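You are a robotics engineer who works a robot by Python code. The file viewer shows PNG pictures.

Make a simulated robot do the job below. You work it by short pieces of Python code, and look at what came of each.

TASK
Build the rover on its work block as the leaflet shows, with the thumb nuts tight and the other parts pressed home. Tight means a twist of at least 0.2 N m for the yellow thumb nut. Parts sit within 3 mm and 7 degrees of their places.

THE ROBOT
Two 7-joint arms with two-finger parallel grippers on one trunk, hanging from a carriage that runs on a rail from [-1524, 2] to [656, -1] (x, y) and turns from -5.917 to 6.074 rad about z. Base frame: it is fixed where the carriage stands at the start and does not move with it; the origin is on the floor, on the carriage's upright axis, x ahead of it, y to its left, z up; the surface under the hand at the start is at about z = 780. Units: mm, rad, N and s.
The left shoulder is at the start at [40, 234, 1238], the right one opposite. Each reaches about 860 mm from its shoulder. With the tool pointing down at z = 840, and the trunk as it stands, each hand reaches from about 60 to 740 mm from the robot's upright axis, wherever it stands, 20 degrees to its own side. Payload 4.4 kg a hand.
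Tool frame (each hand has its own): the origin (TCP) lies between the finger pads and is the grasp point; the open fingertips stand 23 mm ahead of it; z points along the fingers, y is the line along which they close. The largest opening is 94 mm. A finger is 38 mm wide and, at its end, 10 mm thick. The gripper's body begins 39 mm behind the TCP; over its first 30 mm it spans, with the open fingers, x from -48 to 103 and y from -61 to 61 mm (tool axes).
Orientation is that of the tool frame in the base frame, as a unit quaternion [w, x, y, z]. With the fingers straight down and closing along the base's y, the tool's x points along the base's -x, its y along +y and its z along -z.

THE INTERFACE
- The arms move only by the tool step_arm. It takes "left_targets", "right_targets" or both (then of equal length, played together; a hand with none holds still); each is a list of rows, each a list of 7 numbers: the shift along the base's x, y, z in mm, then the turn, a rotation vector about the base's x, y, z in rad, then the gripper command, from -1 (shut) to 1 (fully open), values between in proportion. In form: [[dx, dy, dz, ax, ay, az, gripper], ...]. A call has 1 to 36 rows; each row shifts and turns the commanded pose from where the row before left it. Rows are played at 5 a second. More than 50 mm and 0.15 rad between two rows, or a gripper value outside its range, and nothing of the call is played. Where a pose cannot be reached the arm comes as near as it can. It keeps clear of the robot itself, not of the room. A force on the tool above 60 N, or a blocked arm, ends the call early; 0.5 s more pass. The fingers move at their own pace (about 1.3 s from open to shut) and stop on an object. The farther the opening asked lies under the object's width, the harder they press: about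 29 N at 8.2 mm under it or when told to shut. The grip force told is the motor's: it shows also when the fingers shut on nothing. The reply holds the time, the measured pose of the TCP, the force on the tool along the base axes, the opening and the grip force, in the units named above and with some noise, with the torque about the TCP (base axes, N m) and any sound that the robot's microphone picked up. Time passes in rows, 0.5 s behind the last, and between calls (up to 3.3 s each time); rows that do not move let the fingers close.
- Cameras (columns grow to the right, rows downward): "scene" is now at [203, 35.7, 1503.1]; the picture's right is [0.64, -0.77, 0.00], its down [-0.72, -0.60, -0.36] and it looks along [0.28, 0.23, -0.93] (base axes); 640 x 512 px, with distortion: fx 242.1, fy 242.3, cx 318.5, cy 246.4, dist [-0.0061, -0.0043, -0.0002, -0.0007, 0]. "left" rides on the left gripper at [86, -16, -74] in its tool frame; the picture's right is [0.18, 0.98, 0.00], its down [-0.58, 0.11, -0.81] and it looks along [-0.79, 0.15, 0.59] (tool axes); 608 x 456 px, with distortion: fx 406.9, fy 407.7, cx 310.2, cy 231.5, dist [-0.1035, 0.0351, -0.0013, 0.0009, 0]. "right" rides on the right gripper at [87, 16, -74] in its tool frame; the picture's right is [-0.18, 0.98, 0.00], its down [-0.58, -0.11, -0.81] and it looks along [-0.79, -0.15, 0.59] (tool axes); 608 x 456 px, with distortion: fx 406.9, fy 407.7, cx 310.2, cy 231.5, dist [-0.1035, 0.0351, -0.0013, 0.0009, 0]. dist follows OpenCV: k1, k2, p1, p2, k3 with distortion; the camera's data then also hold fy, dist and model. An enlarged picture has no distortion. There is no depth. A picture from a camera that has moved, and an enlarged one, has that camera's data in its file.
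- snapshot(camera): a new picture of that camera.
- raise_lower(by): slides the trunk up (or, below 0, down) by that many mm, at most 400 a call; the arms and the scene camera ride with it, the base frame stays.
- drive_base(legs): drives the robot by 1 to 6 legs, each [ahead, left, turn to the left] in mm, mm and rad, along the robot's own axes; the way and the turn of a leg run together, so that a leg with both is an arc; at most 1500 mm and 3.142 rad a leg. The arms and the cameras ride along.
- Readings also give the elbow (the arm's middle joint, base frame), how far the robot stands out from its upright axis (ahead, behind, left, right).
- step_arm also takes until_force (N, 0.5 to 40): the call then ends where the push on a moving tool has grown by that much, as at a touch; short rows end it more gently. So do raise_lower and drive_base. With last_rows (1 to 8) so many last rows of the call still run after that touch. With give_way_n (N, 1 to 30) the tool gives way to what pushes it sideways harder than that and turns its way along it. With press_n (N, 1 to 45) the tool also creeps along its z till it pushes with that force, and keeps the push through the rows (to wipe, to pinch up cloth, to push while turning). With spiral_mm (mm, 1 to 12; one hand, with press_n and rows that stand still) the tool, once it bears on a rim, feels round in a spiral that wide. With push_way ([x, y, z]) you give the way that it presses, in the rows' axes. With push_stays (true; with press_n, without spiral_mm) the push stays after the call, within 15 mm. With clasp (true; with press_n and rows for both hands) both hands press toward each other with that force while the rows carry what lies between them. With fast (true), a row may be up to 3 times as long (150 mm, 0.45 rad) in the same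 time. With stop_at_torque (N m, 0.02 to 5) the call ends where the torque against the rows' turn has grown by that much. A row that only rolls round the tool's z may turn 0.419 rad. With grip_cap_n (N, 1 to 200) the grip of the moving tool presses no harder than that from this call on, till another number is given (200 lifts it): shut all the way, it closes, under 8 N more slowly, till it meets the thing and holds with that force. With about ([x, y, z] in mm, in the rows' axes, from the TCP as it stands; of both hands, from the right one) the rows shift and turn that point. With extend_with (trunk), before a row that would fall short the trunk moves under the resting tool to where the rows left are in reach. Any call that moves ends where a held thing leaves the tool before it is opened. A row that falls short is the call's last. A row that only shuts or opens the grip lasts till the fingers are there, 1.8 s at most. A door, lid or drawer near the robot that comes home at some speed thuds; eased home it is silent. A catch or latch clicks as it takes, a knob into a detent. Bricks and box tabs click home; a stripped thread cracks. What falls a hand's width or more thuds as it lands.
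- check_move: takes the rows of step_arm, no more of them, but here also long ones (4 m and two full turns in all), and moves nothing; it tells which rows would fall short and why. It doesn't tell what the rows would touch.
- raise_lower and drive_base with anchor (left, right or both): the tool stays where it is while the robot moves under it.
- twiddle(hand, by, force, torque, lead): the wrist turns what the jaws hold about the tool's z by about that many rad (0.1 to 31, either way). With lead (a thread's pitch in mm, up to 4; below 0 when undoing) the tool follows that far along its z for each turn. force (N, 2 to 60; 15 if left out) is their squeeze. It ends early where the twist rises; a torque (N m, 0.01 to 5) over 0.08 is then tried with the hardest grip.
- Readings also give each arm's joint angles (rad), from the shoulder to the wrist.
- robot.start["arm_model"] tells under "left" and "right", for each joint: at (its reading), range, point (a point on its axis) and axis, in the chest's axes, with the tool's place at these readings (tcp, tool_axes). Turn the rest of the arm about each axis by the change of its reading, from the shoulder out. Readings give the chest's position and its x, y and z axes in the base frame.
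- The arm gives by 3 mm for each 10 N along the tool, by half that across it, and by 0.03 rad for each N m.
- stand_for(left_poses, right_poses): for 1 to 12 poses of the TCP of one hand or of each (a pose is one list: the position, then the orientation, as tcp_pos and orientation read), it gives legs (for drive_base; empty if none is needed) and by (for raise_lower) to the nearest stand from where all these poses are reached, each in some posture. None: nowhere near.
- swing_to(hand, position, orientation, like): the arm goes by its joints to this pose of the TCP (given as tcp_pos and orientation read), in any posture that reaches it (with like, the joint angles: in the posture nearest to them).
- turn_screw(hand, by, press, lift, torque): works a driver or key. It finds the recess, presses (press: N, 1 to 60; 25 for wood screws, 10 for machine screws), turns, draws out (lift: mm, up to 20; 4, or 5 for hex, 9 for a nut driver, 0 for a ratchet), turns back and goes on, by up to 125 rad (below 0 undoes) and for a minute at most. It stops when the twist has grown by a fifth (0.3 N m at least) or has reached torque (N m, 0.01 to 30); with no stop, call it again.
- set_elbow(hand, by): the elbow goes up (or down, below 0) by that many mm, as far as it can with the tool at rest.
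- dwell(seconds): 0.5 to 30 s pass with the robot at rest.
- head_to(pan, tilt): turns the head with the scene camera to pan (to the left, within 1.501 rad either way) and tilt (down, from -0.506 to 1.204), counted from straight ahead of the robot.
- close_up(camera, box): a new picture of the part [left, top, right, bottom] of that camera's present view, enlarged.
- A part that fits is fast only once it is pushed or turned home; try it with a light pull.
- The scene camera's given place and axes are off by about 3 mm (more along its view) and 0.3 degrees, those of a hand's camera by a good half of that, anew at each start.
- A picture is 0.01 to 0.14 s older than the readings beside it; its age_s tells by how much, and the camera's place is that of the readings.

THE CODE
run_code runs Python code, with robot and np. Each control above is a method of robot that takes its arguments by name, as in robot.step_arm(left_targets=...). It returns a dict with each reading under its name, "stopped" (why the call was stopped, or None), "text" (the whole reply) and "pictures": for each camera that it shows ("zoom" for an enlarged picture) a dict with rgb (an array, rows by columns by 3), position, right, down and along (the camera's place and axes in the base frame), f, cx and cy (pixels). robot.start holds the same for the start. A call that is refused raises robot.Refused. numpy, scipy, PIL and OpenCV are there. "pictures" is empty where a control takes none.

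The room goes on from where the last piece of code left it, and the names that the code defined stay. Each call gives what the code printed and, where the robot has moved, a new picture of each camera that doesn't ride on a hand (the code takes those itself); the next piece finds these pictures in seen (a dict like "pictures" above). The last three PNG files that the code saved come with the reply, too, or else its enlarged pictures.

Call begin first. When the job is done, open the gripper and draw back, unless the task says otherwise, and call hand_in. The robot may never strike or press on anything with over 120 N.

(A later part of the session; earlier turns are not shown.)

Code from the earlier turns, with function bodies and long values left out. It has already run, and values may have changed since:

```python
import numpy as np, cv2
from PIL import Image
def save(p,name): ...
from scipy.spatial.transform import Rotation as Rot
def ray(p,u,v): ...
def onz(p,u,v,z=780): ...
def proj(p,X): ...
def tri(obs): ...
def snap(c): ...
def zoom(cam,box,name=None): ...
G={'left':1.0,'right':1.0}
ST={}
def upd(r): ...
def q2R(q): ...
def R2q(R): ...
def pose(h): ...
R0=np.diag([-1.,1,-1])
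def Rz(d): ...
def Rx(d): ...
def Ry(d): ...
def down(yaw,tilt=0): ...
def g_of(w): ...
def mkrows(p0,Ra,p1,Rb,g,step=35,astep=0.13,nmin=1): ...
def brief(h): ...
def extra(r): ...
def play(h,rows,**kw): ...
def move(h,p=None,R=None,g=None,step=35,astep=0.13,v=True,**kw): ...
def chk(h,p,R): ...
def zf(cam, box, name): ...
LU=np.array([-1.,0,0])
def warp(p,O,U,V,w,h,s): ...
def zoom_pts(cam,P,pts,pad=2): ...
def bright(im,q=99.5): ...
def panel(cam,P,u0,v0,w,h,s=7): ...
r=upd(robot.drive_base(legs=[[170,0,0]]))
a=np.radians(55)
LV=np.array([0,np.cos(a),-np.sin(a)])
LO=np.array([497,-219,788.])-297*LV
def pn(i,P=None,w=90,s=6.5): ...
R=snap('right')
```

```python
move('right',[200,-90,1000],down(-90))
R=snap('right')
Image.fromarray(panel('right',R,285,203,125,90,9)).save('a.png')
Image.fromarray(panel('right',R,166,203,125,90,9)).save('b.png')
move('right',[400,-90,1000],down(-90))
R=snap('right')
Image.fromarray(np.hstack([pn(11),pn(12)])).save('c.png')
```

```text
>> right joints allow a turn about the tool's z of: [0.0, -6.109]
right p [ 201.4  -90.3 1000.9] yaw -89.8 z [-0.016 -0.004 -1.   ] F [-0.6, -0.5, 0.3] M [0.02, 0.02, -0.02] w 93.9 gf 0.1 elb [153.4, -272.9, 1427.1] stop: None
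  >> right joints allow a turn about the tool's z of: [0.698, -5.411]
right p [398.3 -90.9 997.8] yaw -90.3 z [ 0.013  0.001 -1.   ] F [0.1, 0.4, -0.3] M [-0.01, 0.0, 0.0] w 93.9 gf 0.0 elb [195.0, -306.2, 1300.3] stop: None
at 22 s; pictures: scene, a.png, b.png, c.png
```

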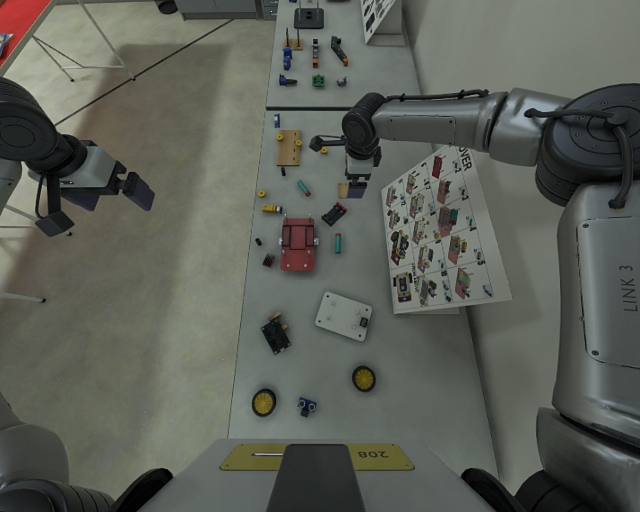

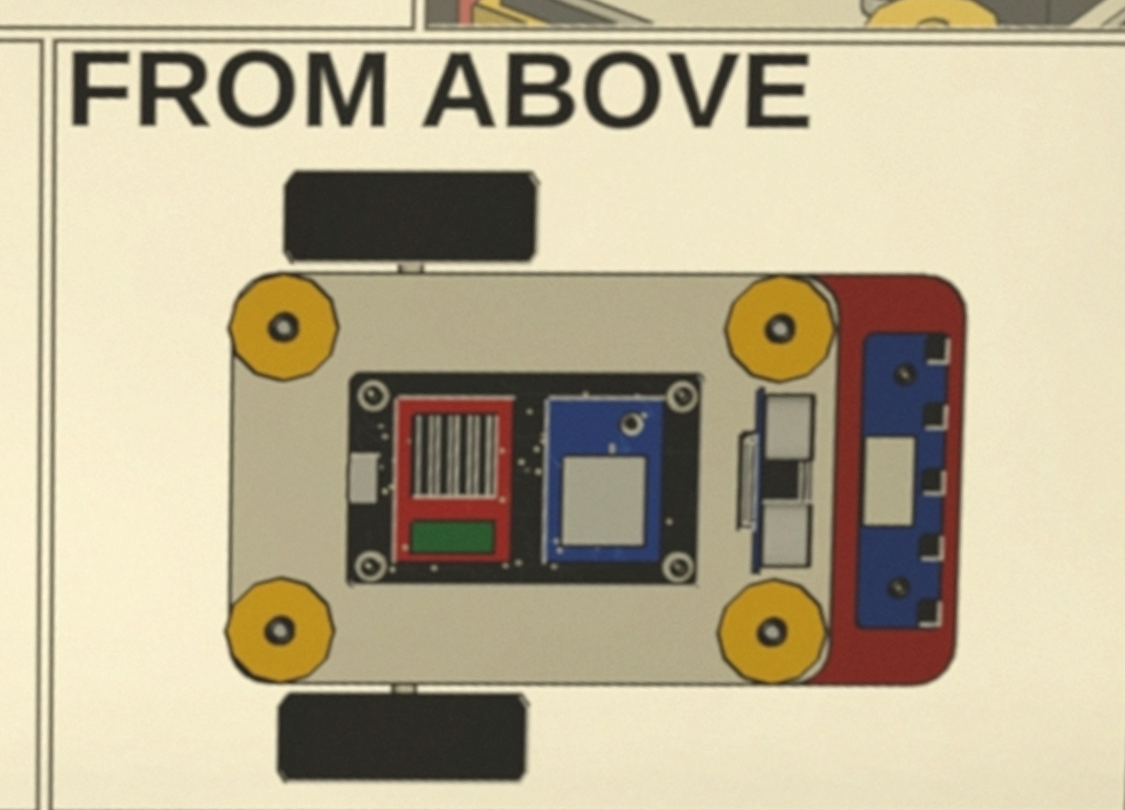

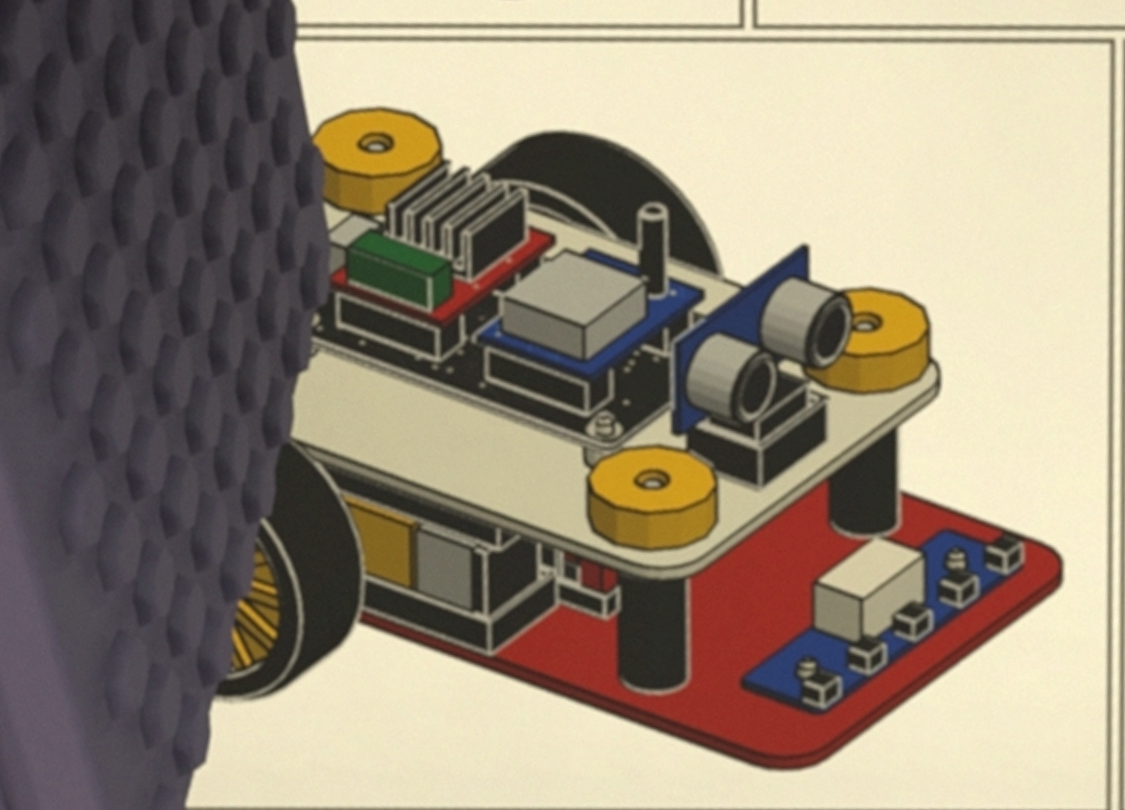

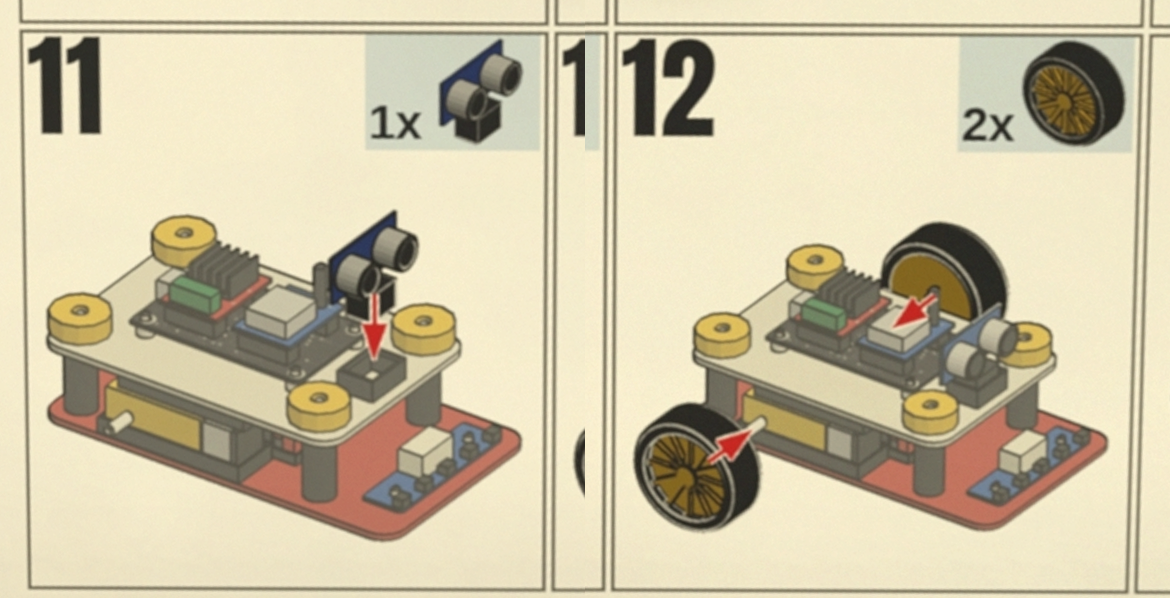

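```python
import time
move('right',[400,-200,1180],down(0))
r=upd(robot.drive_base(legs=[[210,0,0]])); extra(r); brief('right'); brief('left'); print(ST['robot x, y, heading'],ST['stands out'])
P=snap('scene'); print(P['position'])
def top(cam,P,x0,y0,w,h,z,s):
    # picture up = +x, picture left = +y ; centred at x0,y0 ; w along y, h along x
    O=np.array([x0+h/2,y0+w/2,z]);U=np.array([0,-1.,0]);V=np.array([-1.,0,0])
    zp=zoom_pts(cam,P,[O,O+w*U,O+h*V,O+w*U+h*V])
    return warp(zp,O,U,V,w,h,s),zp
im,zp=top('scene',P,300,60,280,240,800,3.5); Image.fromarray(bright(im,99.9)).save('a.png')
im,zp=top('scene',P,520,30,360,280,780,3); Image.fromarray(bright(im,99.9)).save('b.png')
im,zp=top('scene',P,740,30,360,280,780,3); Image.fromarray(bright(im,99.9)).save('c.png')
```

```text
  >> right joints allow a turn about the tool's z of: [2.269, -4.014]
  >> the right forearm leant on something, up to 47 N
  >> hardest press of base, trunk or arm so far: 42 N
  >> stops so far: 1
  >> stopped in row 13 (right hand): the arm was blocked (forearm on something outside); the commanded pose is now the measured one
right p [ 399.4 -169.  1160.5] yaw -8.3 z [ 0.003  0.008 -1.   ] F [-0.6, 0.6, 0.0] M [0.01, 0.03, 0.0] w 93.9 gf 0.0 elb [153.0, -384.4, 1357.9] stop: stopped in row 13 (right hand): the arm was blocked (forearm on something outside); the commanded pose is now the measured one
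  >> hardest press of base, trunk or arm so far: 42 N
  >> stops so far: 1
right p [ 609.7 -168.  1161. ] yaw -8.3 z [ 0.003  0.008 -1.   ] F [-0.6, 0.1, -0.6] M [0.01, -0.02, 0.0] w 93.9 gf 0.0 elb [361.5, -381.5, 1356.6] stop: None
left p [ 450.4  366.  1140.9] yaw 0.5 z [ 0.  0. -1.] F [0.6, -0.2, 0.6] M [0.01, 0.0, -0.01] w 94.2 gf 0.0 elb [218.1, 555.5, 1166.1] stop: None
[-1.4, -2.7, 0.002] [665.0, 94.0, 635.0, 468.0]
[ 213.6    1.8 1505.7]
at 28 s; hardest press of base, trunk or arm so far: 42 N; pictures: scene, a.png, b.png, c.png
```

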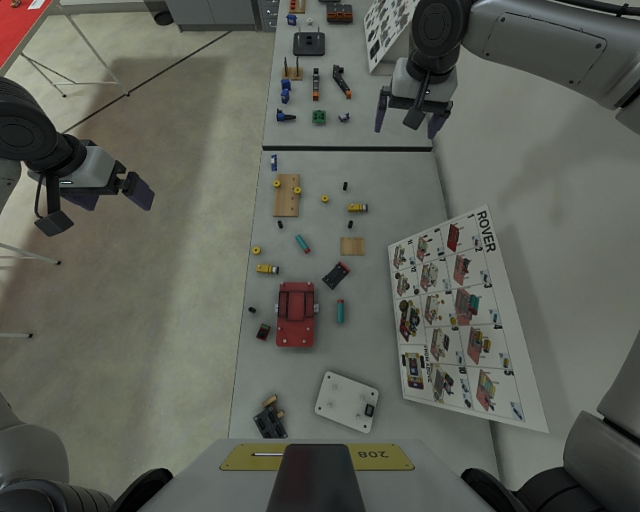

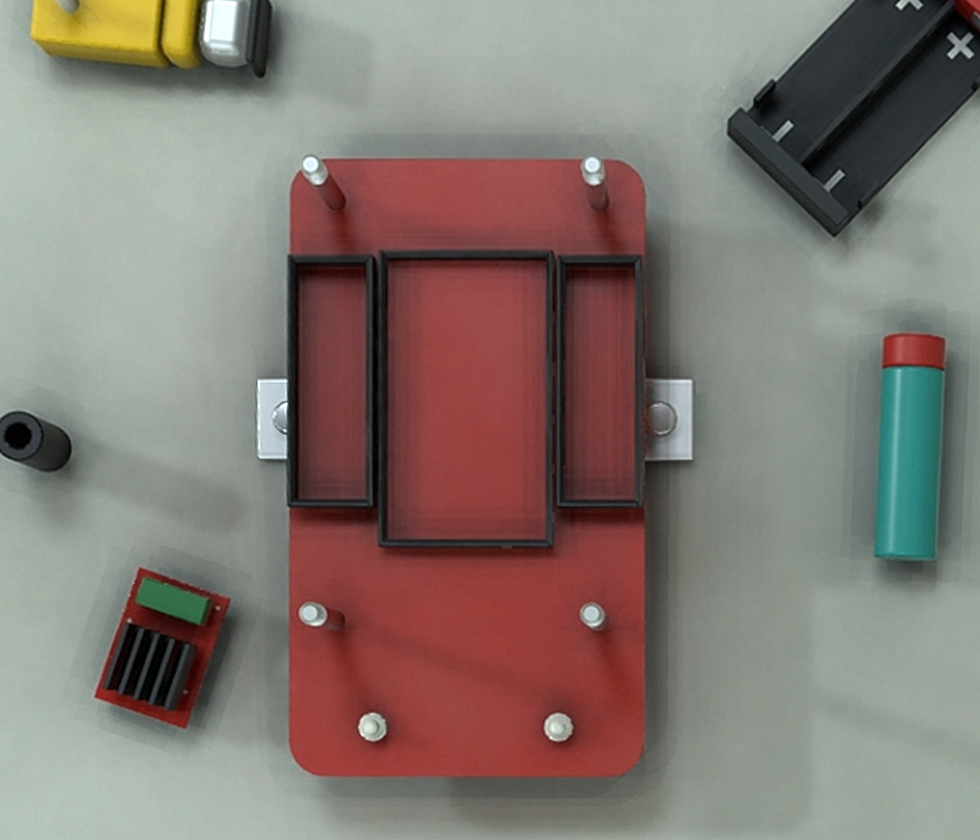

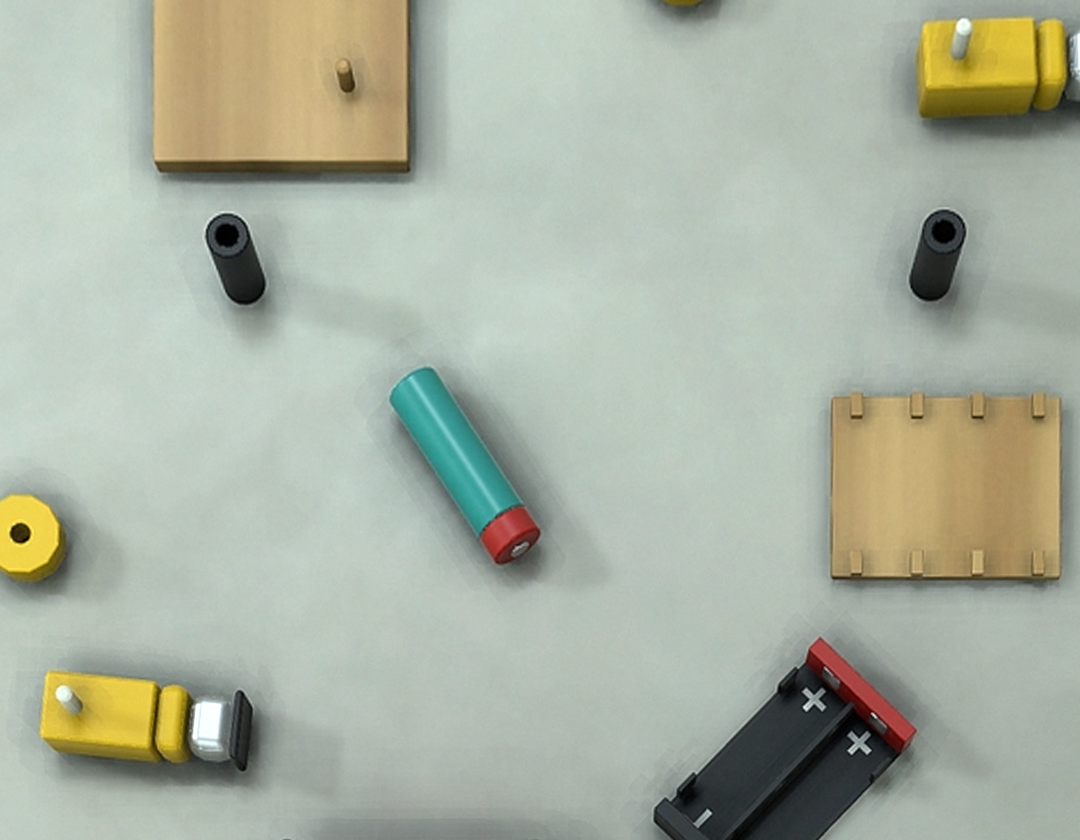

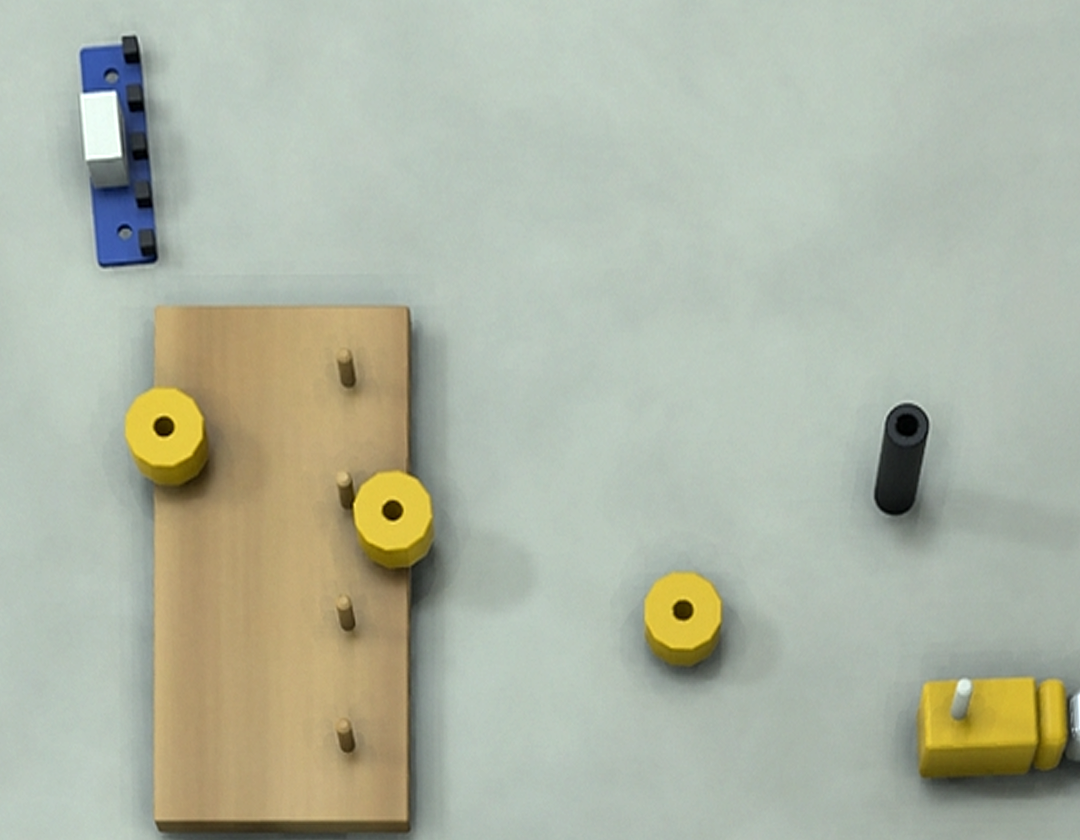

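```python
for i in range(3):
    r=play('right',[[0,25,0,0,0,0,1.0]]); brief('right'); print(ST['stands out'],ST['right_joint angles'])
    if ST['right_elbow'][1]<-383: break
```

```text
>> right joints allow a turn about the tool's z of: [2.269, -4.014]
  >> hardest press of base, trunk or arm so far: 42 N
  >> stops so far: 1
right p [ 609.4 -143.  1160.9] yaw -8.3 z [ 0.002  0.006 -1.   ] F [0.3, -0.1, -0.4] M [0.01, 0.0, 0.03] w 93.9 gf 0.0 elb [372.2, -367.2, 1358.5] stop: None
[665.0, 94.0, 635.0, 451.0] [1.941, 0.442, -1.955, 1.367, 1.948, -1.428, 0.986]
  >> right joints allow a turn about the tool's z of: [2.269, -4.014]
  >> hardest press of base, trunk or arm so far: 42 N
  >> stops so far: 1
right p [ 610.2 -118.1 1162.2] yaw -8.3 z [ 0.002  0.006 -1.   ] F [-0.6, -0.1, -0.2] M [-0.01, -0.01, 0.04] w 93.9 gf 0.0 elb [376.7, -350.2, 1360.5] stop: None
[665.0, 94.0, 635.0, 432.0] [1.93, 0.393, -1.939, 1.346, 1.95, -1.429, 1.018]
  >> right joints allow a turn about the tool's z of: [2.269, -4.014]
  >> hardest press of base, trunk or arm so far: 42 N
  >> stops so far: 1
right p [ 610.8  -93.  1161.9] yaw -8.3 z [ 0.002  0.006 -1.   ] F [-0.4, -0.1, -0.2] M [-0.02, 0.02, -0.01] w 93.9 gf 0.0 elb [383.3, -327.3, 1357.3] stop: None
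[665.0, 94.0, 635.0, 413.0] [1.934, 0.339, -1.948, 1.318, 1.97, -1.419, 1.038]
at 30 s; hardest press of base, trunk or arm so far: 42 N; pictures: scene
```

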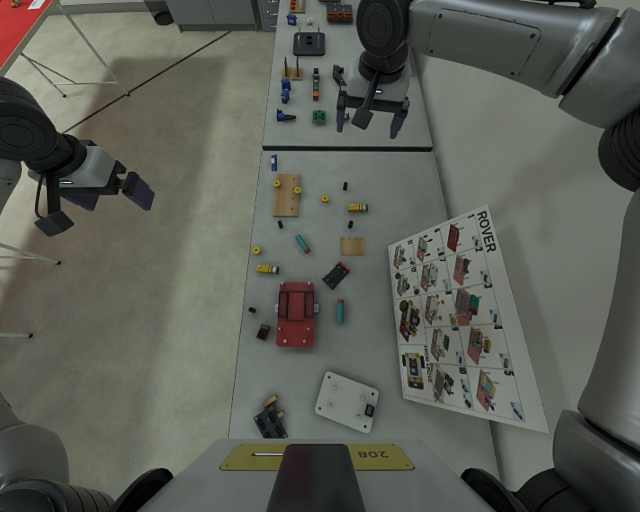

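```python
def extra(r):
    ks=('time_s','left_','right_','trunk travel','robot x','stands out','chest ','head pan','left joints allow','right joints allow','hardest press of base, trunk or arm so far: 42 N','stops so far')
    for l in r['text'].split('\n'):
        if l and not l.startswith(ks): print('  >>',l)
def err(h,p,R):
    p0,Ra=pose(h); return np.array(p,float)-p0,Rot.from_matrix(R@Ra.T).as_rotvec()
r=upd(robot.drive_base(legs=[[-100,0,0]])); extra(r)
tp=[400,180,950];tR=down(0)
move('left',tp,tR)
for i in range(5):
    d,rv=err('left',tp,tR); print(d,rv)
    play('left',[[*d,*rv,1.0]])
for i in range(3):
    upd(robot.dwell(seconds=0.5)); print(err('left',tp,tR), ST['chest position'])
print(ST['left_joint angles'])
```

```text
left p [397.9 182.  949.8] yaw -0.0 z [-0.004  0.006 -1.   ] F [-0.4, 0.6, -0.5] M [-0.02, 0.03, 0.02] w 94.2 gf 0.1 elb [208.4, 445.4, 1089.2] stop: None
[ 2.1 -2.   0.2] [-0.006 -0.004  0.   ]
[-0.6  1.9 -1.6] [0.004 0.008 0.002]
[ 1.1 -1.8  0.8] [ 0.006 -0.004  0.002]
[-2.3  1.   0.3] [-0.004 -0.004  0.002]
[0.6 0.3 0.8] [ 0.     0.004 -0.004]
(array([-0.1,  0.6, -1.6]), array([ 0.   ,  0.004, -0.004])) [-102.7, -0.6, 1239.7]
(array([ 0. ,  0.6, -1.5]), array([ 0.   ,  0.004, -0.004])) [-102.7, -0.6, 1239.7]
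(array([ 0. ,  0.6, -1.5]), array([-0.002,  0.004, -0.004])) [-102.7, -0.6, 1239.7]
[1.031, 0.665, -1.201, 1.808, 1.164, -1.682, 1.04]
at 38 s; hardest press of base, trunk or arm so far: 42 N; pictures: scene
```

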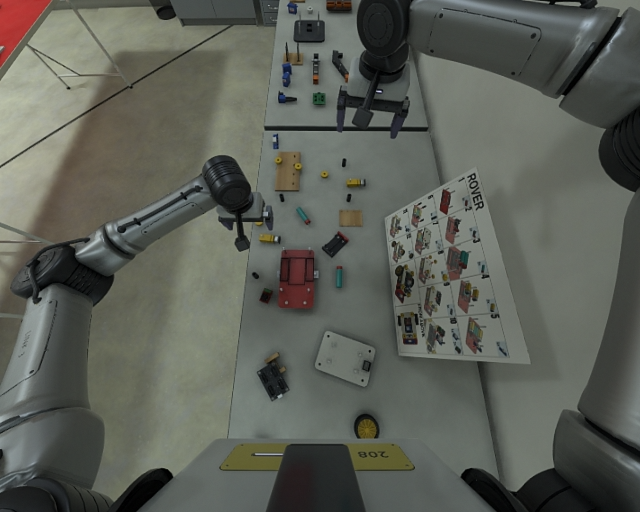

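```python
def st(d,h='left',n=1,**kw):
    d=list(d)+[0]*(6-len(d))
    r=upd(robot.step_arm(**{h+'_targets':[[*map(float,d),G[h]]]*n},**kw)); extra(r); return pose(h)[0]
p0=pose('left')[0]
print('zero'); 
for i in range(2): print(st([0,0,0])-p0, ST['left_joint angles'])
for ax in range(3):
    print('axis',ax); c=np.zeros(3); p0=pose('left')[0]
    for s in [.5,.5,.5,.5,-.5,-.5,-.5,-.5]:
        d=np.zeros(3); d[ax]=s; c+=d
        print(c, st(d)-p0, np.round(err('left',tp,tR)[1]*1000))
```

```text
zero
[0. 0. 0.] [1.031, 0.665, -1.201, 1.808, 1.164, -1.682, 1.04]
[0. 0. 0.] [1.031, 0.665, -1.201, 1.808, 1.164, -1.682, 1.04]
axis 0
[0.5 0.  0. ] [0. 0. 0.] [-2.  4. -4.]
[1. 0. 0.] [0.7 1.3 0.2] [-2.  4. -4.]
[1.5 0.  0. ] [0.8 1.2 0.3] [ 0.  4. -4.]
[2. 0. 0.] [ 0.5  2.5 -1.6] [-2.  4. -4.]
[1.5 0.  0. ] [ 0.5  2.5 -1.6] [-2.  4. -4.]
[1. 0. 0.] [ 0.3  0.9 -0.5] [ 0.  4. -4.]
[0.5 0.  0. ] [ 1.4 -0.4 -0.9] [ 0.  4. -4.]
[0. 0. 0.] [ 1.5 -0.4 -1. ] [-2.  4. -4.]
axis 1
[0.  0.5 0. ] [-0.9  0.4 -0.5] [-2.  4. -4.]
[0. 1. 0.] [-1.   0.2 -0.5] [ 0.  4. -4.]
[0.  1.5 0. ] [-2.3  3.3 -0.2] [-2.  4. -4.]
[0. 2. 0.] [-3.   3.7 -0.4] [-2.  4. -4.]
[0.  1.5 0. ] [-3.   2.   0.4] [ 0.  4. -4.]
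[0. 1. 0.] [-1.4  1.8  0. ] [ 0.  4. -4.]
[0.  0.5 0. ] [-1.4  1.9  0. ] [-2.  4. -4.]
[0. 0. 0.] [-1.6  0.8  0.3] [ 0.  4. -4.]
axis 2
[0.  0.  0.5] [0.  0.1 0. ] [-2.  4. -4.]
[0. 0. 1.] [ 0.6 -1.2 -0.5] [ 0.  4. -4.]
[0.  0.  1.5] [ 0.6 -1.2 -0.5] [ 0.  4. -4.]
[0. 0. 2.] [-0.8 -0.4  1.8] [-2.  4. -4.]
[0.  0.  1.5] [-0.6  0.7  1. ] [-2.  4. -4.]
[0. 0. 1.] [-0.6  0.7  1.1] [-2.  4. -4.]
[0.  0.  0.5] [-0.5  1.3  0.2] [-2.  4. -4.]
[0. 0. 0.] [-0.5  1.2  0.2] [-2.  4. -4.]
at 48 s; hardest press of base, trunk or arm so far: 42 N; pictures: scene
```

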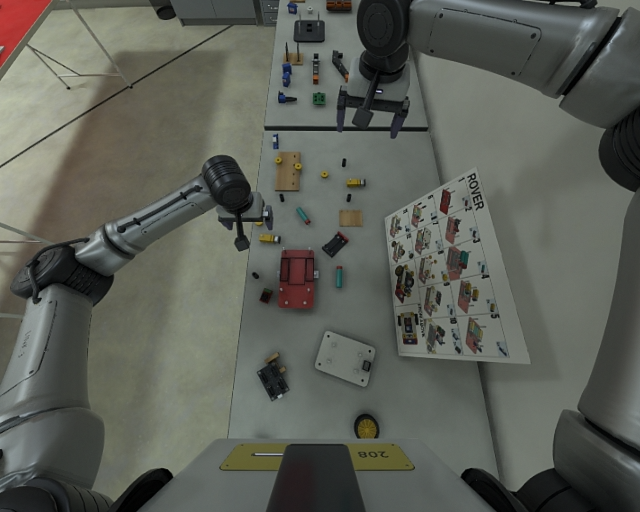

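```python
rng=np.random.default_rng(0)
def fine(h,p,R,tol=0.4,atol=0.008,W=(1,1,0.25),n=40,off=(0,0,0),v=True):
    # off: point in tool frame that has to be placed
    off=np.array(off,float); W=np.array(W,float); tgt=np.array(p,float)
    for i in range(n):
        p0,Ra=pose(h); d=tgt-(p0+Ra@off); rv=Rot.from_matrix(R@Ra.T).as_rotvec()
        k=1+max(0,i-n*0.5)/(n*0.5)
        if np.linalg.norm(d*W)<tol*k and np.linalg.norm(rv)<atol*k: break
        gn=1.0 if np.linalg.norm(d)>3 else 0.4
        gr=1.0 if np.linalg.norm(rv)>0.02 else (0.4 if np.linalg.norm(rv)>0.004 else 0)
        r=st([*(gn*(d-np.cross(gr*rv,Ra@off))+rng.normal(0,0.12,3)),*(gr*rv)],h)
        if ST['stopped']: print('STOP'); break
    p0,Ra=pose(h); d=tgt-(p0+Ra@off); rv=Rot.from_matrix(R@Ra.T).as_rotvec()
    if v: print('fine',i,'res',np.round(d,2),np.round(rv*1000))
    return d
t=time.time()
fine('left',[400,180,950],tR); fine('left',[410,170,950],tR); print(time.time()-t)
for by in [-10,-10,-1,-0.5,1.5,20]:
    r=upd(robot.raise_lower(by=by)); extra(r); print(by,pose('left')[0],ST['chest position'],ST['left_joint angles'],ST['time_s'])
```

```text
fine 2 res [ 0.2  0.3 -0.6] [-2. -4.  2.]
fine 38 res [-0.4  0.6 -0.3] [2. 2. 2.]
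9.044686794281006
-10 [410.8 170.7 941.5] [-102.3, 0.1, 1232.2] [1.038, 0.63, -1.203, 1.761, 1.161, -1.676, 1.021] 65.7
-10 [411.1 171.7 932.2] [-101.9, 0.1, 1222.6] [1.042, 0.63, -1.204, 1.759, 1.162, -1.676, 1.021] 66.6
-1 [409.9 170.5 929. ] [-102.2, 0.0, 1222.6] [1.04, 0.63, -1.204, 1.759, 1.161, -1.674, 1.021] 67.0
-0.5 [410.4 170.5 926.6] [-102.3, 0.0, 1222.6] [1.038, 0.63, -1.206, 1.758, 1.159, -1.672, 1.019] 67.6
1.5 [409.9 171.  930.8] [-102.2, 0.0, 1222.6] [1.04, 0.63, -1.204, 1.759, 1.162, -1.676, 1.021] 68.2
20 [410.1 171.6 951. ] [-102.8, 0.3, 1237.8] [1.044, 0.632, -1.199, 1.765, 1.166, -1.682, 1.023] 69.2
at 69 s; hardest press of base, trunk or arm so far: 42 N; pictures: scene
```

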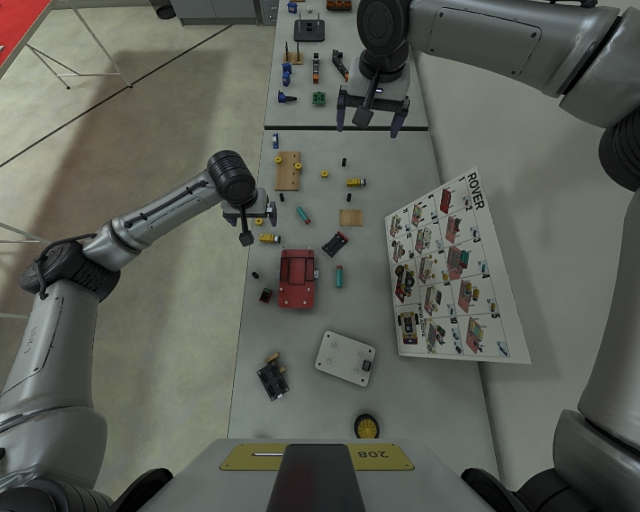

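```python
p0=pose('left')[0]
for n,s in [(1,10),(5,2),(20,0.5)]:
    E=[]
    for k in range(3):
        E.append(st([0,0,-s],n=n)-p0+[0,0,10]); E.append(st([0,0,-s],n=n)-p0+[0,0,20]); st([0,0,20])
    print(n,s); print(np.array(E))
print('dwell'); 
for k in range(3): upd(robot.dwell(seconds=2)); print(pose('left')[0]-p0)
```

```text
1 10
[[ 0.6 -3.5 -2.1]
 [ 2.  -0.5  0. ]
 [ 1.4 -0.2  0.4]
 [ 0.  -1.  -1. ]
 [-0.5 -1.9  1. ]
 [ 0.5 -1.7  0.1]]
5 2
[[-0.9 -1.4 -1.8]
 [ 0.5 -1.1 -1.7]
 [-0.1 -2.2  0.7]
 [ 0.7 -1.2  0. ]
 [-0.4 -0.9  0.7]
 [-0.3 -1.7 -1. ]]
20 0.5
[[ 0.5 -2.3 -1. ]
 [ 0.4 -2.  -0.3]
 [-1.  -1.7  0.4]
 [-1.1 -1.2 -1.7]
 [-0.5 -2.2  1.6]
 [ 0.2 -1.1 -0.2]]
dwell
[-0.2 -0.8 -0.5]
[-0.2 -0.8 -0.5]
[-0.2 -0.8 -0.5]
at 118 s; hardest press of base, trunk or arm so far: 42 N; pictures: scene
```

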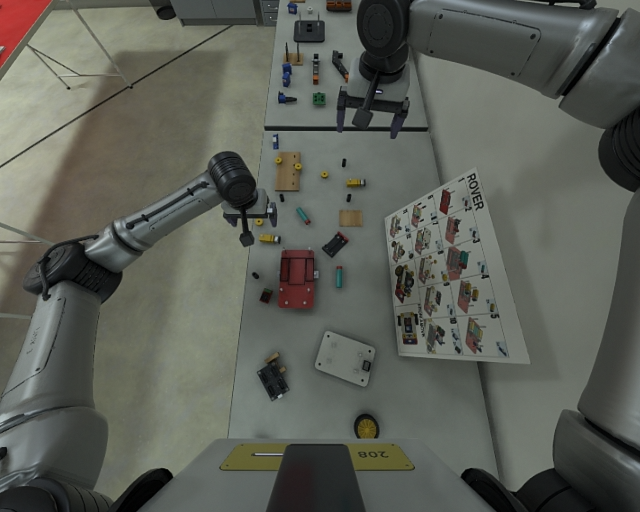

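```python
CMD={}
def sync(h=None):
    for k in ([h] if h else ['left','right']):
        p,R=pose(k); CMD[k]=dict(p=p,R=R,var=0.6)
sync()
def guard():
    if ST['right_elbow'][1]<-352: raise RuntimeError('right elbow near wall %s'%ST['right_elbow'])
def play(h,rows,**kw):
    r=None; ch=36 if h=='left' else 3
    if kw: ch=36
    for i in range(0,len(rows),ch):
        rr=[[float(x) for x in row] for row in rows[i:i+ch]]
        pb=pose(h)[0]
        r=upd(robot.step_arm(**{h+'_targets':rr},**kw)); extra(r)
        c=CMD[h]; dist=0
        for row in rr:
            c['p']=c['p']+np.array(row[:3]); c['R']=Rot.from_rotvec(row[3:6]).as_matrix()@c['R']; dist+=np.linalg.norm(row[:3])
        p,R=pose(h); F=np.linalg.norm(ST[h+'_wrist_force'])
        special=any(k in kw for k in('press_n','give_way_n','about','spiral_mm'))
        if r['stopped'] or special: sync(h)
        elif F<3:
            if np.linalg.norm(p-c['p'])>6: print('  off by',p-c['p']); 
            elif np.linalg.norm(p-pb)>0.3:
                c['var']+=(0.001*dist)**2+0.004; K=c['var']/(c['var']+0.5); c['p']=c['p']+K*(p-c['p']); c['var']*=1-K
                c['R']=Rot.from_rotvec(K*Rot.from_matrix(R@c['R'].T).as_rotvec()).as_matrix()@c['R']
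        G[h]=rr[-1][6]
        if r['stopped']: break
        if h=='right' and ST['right_elbow'][1]<-352 and i+ch<len(rows): guard()
    return r
def move(h,p=None,R=None,g=None,step=35,astep=0.13,v=True,**kw):
    c=CMD[h]; p=c['p'] if p is None else np.array(p,float); R=c['R'] if R is None else R
    g=G[h] if g is None else g
    r=play(h,mkrows(c['p'],c['R'],p,R,g,step,astep),**kw)
    if v: brief(h)
    return r
def rel(h,d,**kw): return move(h,CMD[h]['p']+np.array(d,float),**kw)
def fine(h,p=None,R=None,tol=0.45,W=(1,1,0.3),n=25,off=(0,0,0),v=True):
    c=CMD[h]; p=c['p'].copy() if p is None else np.array(p,float); R=c['R'].copy() if R is None else R
    off=np.array(off,float); W=np.array(W,float)
    if np.linalg.norm(p-c['p'])>0.3 or np.linalg.norm(R-c['R'])>0.003: move(h,p,R,step=10,v=False)
    for i in range(n):
        p0,Ra=pose(h); d=p+R@off-(p0+Ra@off); rv=Rot.from_matrix(R@Ra.T).as_rotvec()
        k=1+max(0,i-n*0.4)/(n*0.6)
        if np.linalg.norm(d*W)<tol*k and np.linalg.norm(rv)<0.011*k: break
        c=CMD[h]; dd=p+np.clip(0.25*d,-.5,.5)+rng.normal(0,0.3,3)-c['p']; rr=Rot.from_matrix(R@c['R'].T).as_rotvec()
        r=play(h,[[*dd,*rr,G[h]]])
        if r['stopped']: break
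    p0,Ra=pose(h); d=p+R@off-(p0+Ra@off); rv=Rot.from_matrix(R@Ra.T).as_rotvec()
    if v: print('fine',i,'res',np.round(d,2),np.round(rv*1000),'cmd-p',np.round(CMD[h]['p']-p,2))
    return d
def drive(dx,turn=0):
    r=upd(robot.drive_base(legs=[[float(dx),0,float(turn)]])); extra(r); sync(); print('robot',ST['chest position'],ST['robot x, y, heading'],ST['stands out'],ST['stopped'])
def meta(p): return {k:v for k,v in p.items() if k!='rgb'}
def camspec(h):
    # full-view intrinsics with the present pose
    return snap(h)
def look(h,X,size,P=None):
    P=P or snap(h); uv=proj(P,X)[0]; dist=(np.array(X)-P['position'])@P['along']
    hw=max(size/2*P['f']/dist,50.7 if h!='scene' else 53.4); hh=hw*P['rgb'].shape[0]/P['rgb'].shape[1]
    H,W=P['rgb'].shape[:2]
    u=np.clip(uv[0],hw,W-hw); v=np.clip(uv[1],hh,H-hh)
    z=zoom(h,[max(0,u-hw),max(0,v-hh),min(W,u+hw),min(H,v+hh)])
    if h!='scene': z['tcp'],z['Rt']=pose(h)
    return z
NUT=np.array([479,200,790.])
cal=[]
def calpose(yaw,tilt,t,roll=0):
    R=Rz(yaw)@Ry(tilt)@Rx(roll)@R0; p=NUT-R@np.array(t,float)
    move('left',p,R,v=False); z=look('left',NUT,45); cal.append(z); print(yaw,tilt,np.round(p),ST['left_joint angles'],ST['stopped'])
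calpose(0,0,(-40,0,120))
calpose(40,0,(-30,20,130))
Image.fromarray(np.hstack([c['rgb'] for c in cal])).save('a.png'); print(meta(cal[0]))
```

```text
0 0 [439. 200. 910.] [0.997, 0.628, -1.197, 1.609, 1.119, -1.595, 0.878] None
40 0 [469. 165. 920.] [1.002, 0.49, -1.121, 1.471, 1.061, -1.669, 1.546] None
{'position': array([352. , 182.5, 983. ]), 'right': array([-0.183,  0.983, -0.002]), 'down': array([0.583, 0.111, 0.805]), 'along': array([ 0.791,  0.146, -0.594]), 'f': 2336.9, 'cx': 365.2, 'cy': 1082.1, 'age_s': 0.046, 'tcp': array([438.9, 199.2, 909.3]), 'Rt': array([[-1.   ,  0.002, -0.   ],
       [ 0.002,  1.   , -0.004],
       [-0.   , -0.004, -1.   ]])}
at 120 s; hardest press of base, trunk or arm so far: 42 N; pictures: scene, a.png
```

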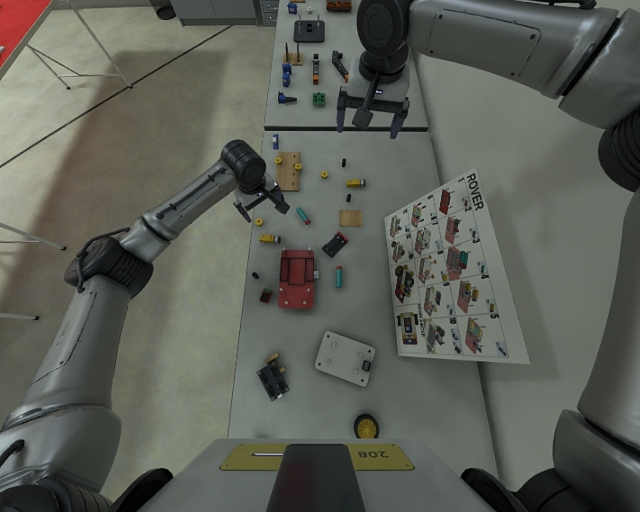

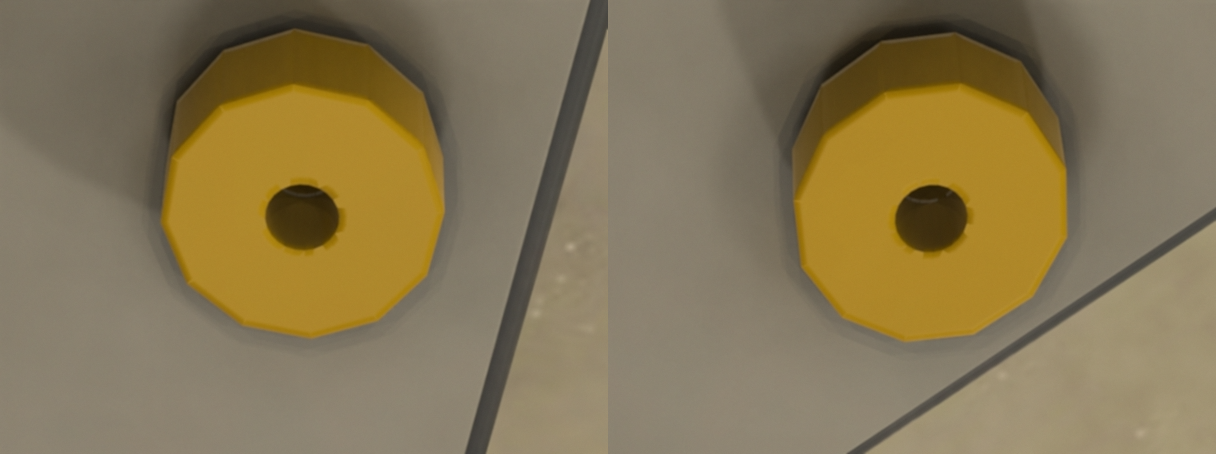

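```python
for a in [(80,0,(-30,-20,125)),(80,20,(10,0,130)),(40,-15,(-70,0,110)),(0,15,(-10,-10,200)),(0,0,(-80,40,230)),(-40,0,(-10,-30,115)),(-40,20,(0,20,110)),(-80,0,(-40,10,120)),(-80,25,(0,0,100)),(-80,0,(-30,0,140),20),(-120,0,(-50,-30,200)),(-120,15,(-20,30,120)),(-160,0,(-30,0,120)),(-160,25,(0,0,110)),(-120,-15,(-60,0,100)),(-60,0,(-30,0,130),-20),(0,0,(-20,0,100))]:
    calpose(*a)
def hole(z):
    im=z['rgb'].astype(float); y=((im[...,0]-im[...,2])>70)&(im[...,0]>110)
    n,lab,stt,cen=cv2.connectedComponentsWithStats((~y).astype(np.uint8))
    best=None
    for i in range(1,n):
        x,yy,w,h,ar=stt[i]
        if x>0 and yy>0 and x+w<608 and yy+h<454 and ar>500 and 0.5<w/h<2 and ar>0.7*w*h*0.9:
            d=np.hypot(cen[i][0]-304,cen[i][1]-227)
            if best is None or d<best[0]: best=(d,cen[i],ar,w,h)
    return best
H=[hole(z) for z in cal]
for h in H: print(h)
```

```text
80 0 [454. 174. 915.] [0.918, 0.506, -1.021, 1.539, 1.0, -1.721, 2.224] None
80 20 [488. 253. 909.] [0.862, 0.599, -0.822, 1.306, 1.283, -1.574, 1.864] None
40 -15 [405. 138. 878.] [0.895, 0.511, -1.253, 1.751, 0.735, -1.681, 1.798] None
0 15 [521. 210. 986.] [1.23, 0.421, -1.176, 1.075, 1.325, -1.85, 0.593] None
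0 0 [ 399.  160. 1020.] [1.176, 0.639, -1.211, 1.852, 1.293, -1.763, 1.122] None
-40 0 [491. 229. 905.] [1.115, 0.607, -1.316, 1.382, 1.213, -1.485, 0.038] None
-40 20 [495. 160. 893.] [1.194, 0.291, -1.438, 1.021, 1.258, -1.751, 0.03] None
-80 0 [462. 238. 910.] [1.136, 0.689, -1.379, 1.515, 1.243, -1.466, -0.593] None
-80 25 [486. 158. 881.] [1.22, 0.302, -1.588, 1.171, 1.098, -1.721, -0.483] None
-80 0 [427. 221. 922.] [1.152, 0.796, -1.496, 1.871, 0.885, -1.344, -0.251] None
-120 0 [530. 228. 990.] [1.368, 0.571, -1.468, 1.274, 1.412, -1.515, -1.4] None
-120 15 [447. 205. 911.] [1.278, 0.618, -1.635, 1.641, 1.084, -1.494, -1.009] None
-160 0 [507. 210. 910.] [1.306, 0.557, -1.604, 1.302, 1.396, -1.34, -2.028] None
-160 25 [435. 184. 890.] [1.257, 0.653, -1.738, 1.798, 0.782, -1.311, -1.457] None
-120 -15 [521. 273. 871.] [1.176, 0.564, -1.438, 0.984, 1.604, -1.356, -1.735] None
-60 0 [503. 248. 912.] [1.258, 0.536, -1.492, 1.03, 1.677, -1.548, -0.588] None
0 0 [459. 200. 890.] [1.239, 0.621, -1.597, 1.494, 1.311, -1.332, 0.904] None
(np.float64(10.783467507303696), array([302.105, 216.384]), np.int32(3705), np.int32(73), np.int32(65))
(np.float64(20.99080904295037), array([322.931, 217.932]), np.int32(3751), np.int32(71), np.int32(67))
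(np.float64(29.827880294042522), array([332.932, 219.746]), np.int32(4054), np.int32(75), np.int32(71))
None
(np.float64(22.03559148337189), array([324.645, 234.705]), np.int32(2107), np.int32(68), np.int32(40))
None
(np.float64(5.538646481258952), array([308.478, 230.26 ]), np.int32(1696), np.int32(48), np.int32(45))
(np.float64(77.07069225460216), array([289.083, 151.387]), np.int32(5068), np.int32(81), np.int32(81))
(np.float64(71.47622807643597), array([271.018, 163.588]), np.int32(6308), np.int32(85), np.int32(96))
(np.float64(35.733204865767), array([274.402, 247.021]), np.int32(3424), np.int32(71), np.int32(62))
(np.float64(41.09250939209159), array([281.467, 192.636]), np.int32(6471), np.int32(86), np.int32(96))
(np.float64(38.26924905585708), array([303.8  , 265.269]), np.int32(3271), np.int32(66), np.int32(66))
(np.float64(84.14705366144538), array([298.861, 143.01 ]), np.int32(2398), np.int32(56), np.int32(55))
(np.float64(34.11793405959209), array([308.382, 260.835]), np.int32(4487), np.int32(74), np.int32(77))
(np.float64(40.98309644987588), array([315.175, 266.43 ]), np.int32(3814), np.int32(74), np.int32(66))
(np.float64(80.46751562927827), array([317.365, 147.65 ]), np.int32(6499), np.int32(86), np.int32(97))
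(np.float64(21.456472528192993), array([296.47 , 247.092]), np.int32(2039), np.int32(71), np.int32(37))
(np.float64(13.914954251944067), array([290.153, 225.622]), np.int32(3592), np.int32(67), np.int32(71))
(np.float64(17.42979658280531), array([309.103, 210.334]), np.int32(4983), np.int32(83), np.int32(76))
at 148 s; hardest press of base, trunk or arm so far: 42 N; pictures: scene, 233_zoom.png, 236_zoom.png, 239_zoom.png
```

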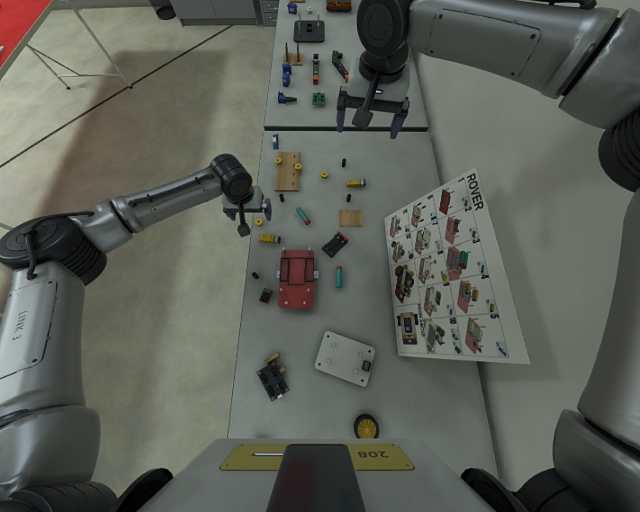

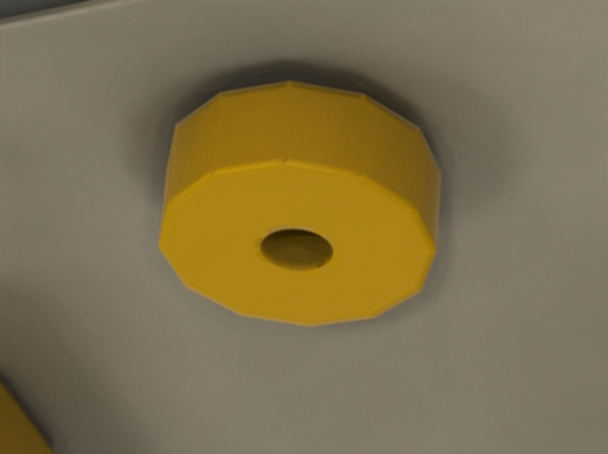

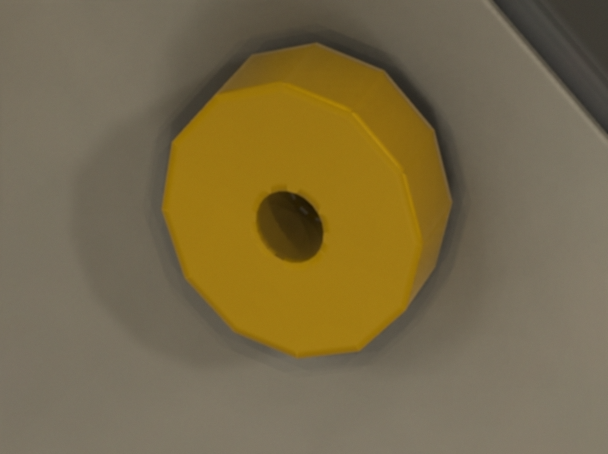

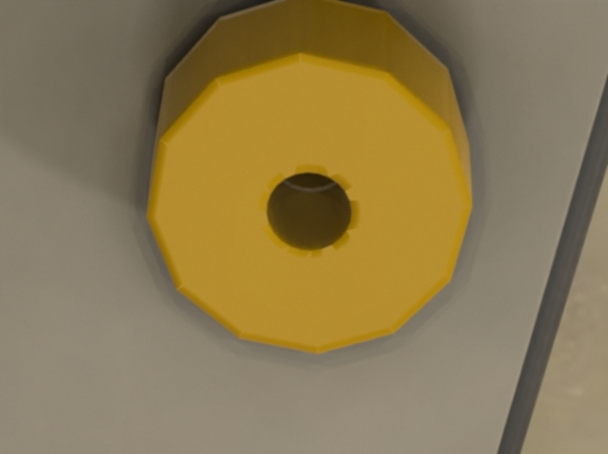

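```python
from scipy.optimize import least_squares
CAL={'left':np.zeros(6),'right':np.zeros(6),'scene':np.zeros(6)}
def fixcam(p,c):
    Rc=np.stack([p['right'],p['down'],p['along']],1)
    U,_,Vt=np.linalg.svd(Rc); Rc=U@Vt
    q=dict(p); q['position']=np.array(p['position'])+Rc@c[:3]
    Rn=Rc@Rot.from_rotvec(c[3:6]).as_matrix(); q['right'],q['down'],q['along']=Rn.T
    return q
def res(x):
    out=[]
    for z,h in zip(cal,H):
        if h is None: continue
        q=fixcam(z,x[3:9]); uv=proj(q,x[:3])[0]; dist=(x[:3]-q['position'])@q['along']
        out+=list((uv-h[1])*dist/q['f'])
    return np.array(out+list(x[3:6]/2*0.15)+list(x[6:9]/0.004*0.15))
s=least_squares(res,np.r_[NUT,np.zeros(6)],x_scale=[1]*6+[.003]*3)
print(s.x[:6],s.x[6:]*1000); print(res(s.x)[:-6].reshape(-1,2).T); print(res(s.x)[:-6].std())
print(np.sqrt(np.diag(np.linalg.inv(s.jac.T@s.jac)))*res(s.x)[:-6].std())
s0=least_squares(lambda x:res(np.r_[x,np.zeros(6)]),NUT); print(s0.x,s0.fun.std())
for z in cal[:3]:
    Rc=np.stack([z['right'],z['down'],z['along']],1); print(z['Rt'].T@(z['position']-z['tcp']), (z['Rt'].T@Rc).ravel())
```

```text
[476.98  198.574 791.617   0.172   1.664   0.21 ] [ 7.095 -4.12  -1.85 ]
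[[ 0.048 -0.181  0.39  -0.583 -0.386 -0.194  1.24   1.232  0.246 -0.668  0.885 -1.228  0.133  0.039  0.237 -0.544 -0.665]
 [ 0.236 -0.034  0.609 -0.454 -0.185 -0.558 -0.719 -0.084  0.261 -1.253  0.24  -0.055 -0.064  0.319  0.811  0.667  0.272]]
0.5907217102664504
[0.167 0.171 0.803 0.879 1.068 1.801 0.004 0.004 0.005]
[477.281 198.864 791.706] 0.7248005504479751
[ 86.866 -17.168 -73.632] [ 0.185 -0.583 -0.791  0.983  0.109  0.15  -0.002 -0.805  0.593]
[ 86.612 -16.496 -72.573] [ 0.184 -0.581 -0.793  0.983  0.109  0.149 -0.    -0.807  0.591]
[ 87.239 -15.33  -73.009] [ 0.186 -0.58  -0.793  0.983  0.11   0.15   0.001 -0.807  0.591]
at 148 s; hardest press of base, trunk or arm so far: 42 N; pictures: none, as the robot has not moved
```

```python
offs=np.array([z['Rt'].T@(z['position']-z['tcp']) for z in cal]); print(offs.mean(0),offs.std(0))
Rcs=Rot.from_matrix([z['Rt'].T@np.stack([z['right'],z['down'],z['along']],1) for z in cal]); RCM=Rcs.mean().as_matrix()
print((Rcs*Rcs.mean().inv()).as_rotvec().std(0))
OFF=offs.mean(0)
def fromtcp(z,userot):
    q=dict(z); Rt=z['Rt'] if not userot else np.stack([z['right'],z['down'],z['along']],1)@RCM.T
    q['position']=z['tcp']+Rt@OFF; q['right'],q['down'],q['along']=(Rt@RCM).T; return q
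cal0=list(cal)
for ur in (0,1):
    cal=[fromtcp(z,ur) for z in cal0]
    s=least_squares(res,np.r_[NUT,np.zeros(6)],x_scale=[1]*6+[.003]*3); print(ur,s.x[:6],s.x[6:]*1000,res(s.x)[:-6].std())
cal=cal0
for i in range(4):
    P=snap('left'); print(P['position'],np.round(P['along'],5).tolist())
    upd(robot.dwell(seconds=0.5)); p,R=pose('left'); print('   ',p,ST['left_orientation'],R.T@(P['position']-p))
```

```text
[ 86.555 -16.303 -73.48 ] [0.709 0.971 1.037]
[0.001 0.001 0.001]
0 [477.438 198.643 792.688  -0.539   0.144   1.443] [ 0.566 -3.093  4.175] 0.6467058717791117
1 [477.424 198.625 793.01   -0.808   0.189   1.157] [-0.397 -1.272  2.697] 0.5918925575355732
[372.6 183.9 961.9] [0.7945, 0.1489, -0.5889]
    [459.  200.7 889.1] [0.002, 0.0, 1.0, 0.0] [ 86.108 -16.8   -73.145]
[372.7 184.3 962.2] [0.7944, 0.1473, -0.5893]
    [459.  200.6 889.1] [0.002, 0.0, 1.0, 0.0] [ 86.007 -16.3   -73.445]
[371.5 183.9 963.8] [0.7934, 0.1469, -0.5907]
    [459.  200.6 889.1] [0.002, 0.0, 1.0, 0.0] [ 87.201 -16.7   -75.049]
[371.5 183.9 963.8] [0.7934, 0.1468, -0.5908]
    [459.  200.6 889.1] [0.002, 0.0, 1.0, 0.0] [ 87.201 -16.7   -75.049]
at 150 s; hardest press of base, trunk or arm so far: 42 N; pictures: scene
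```

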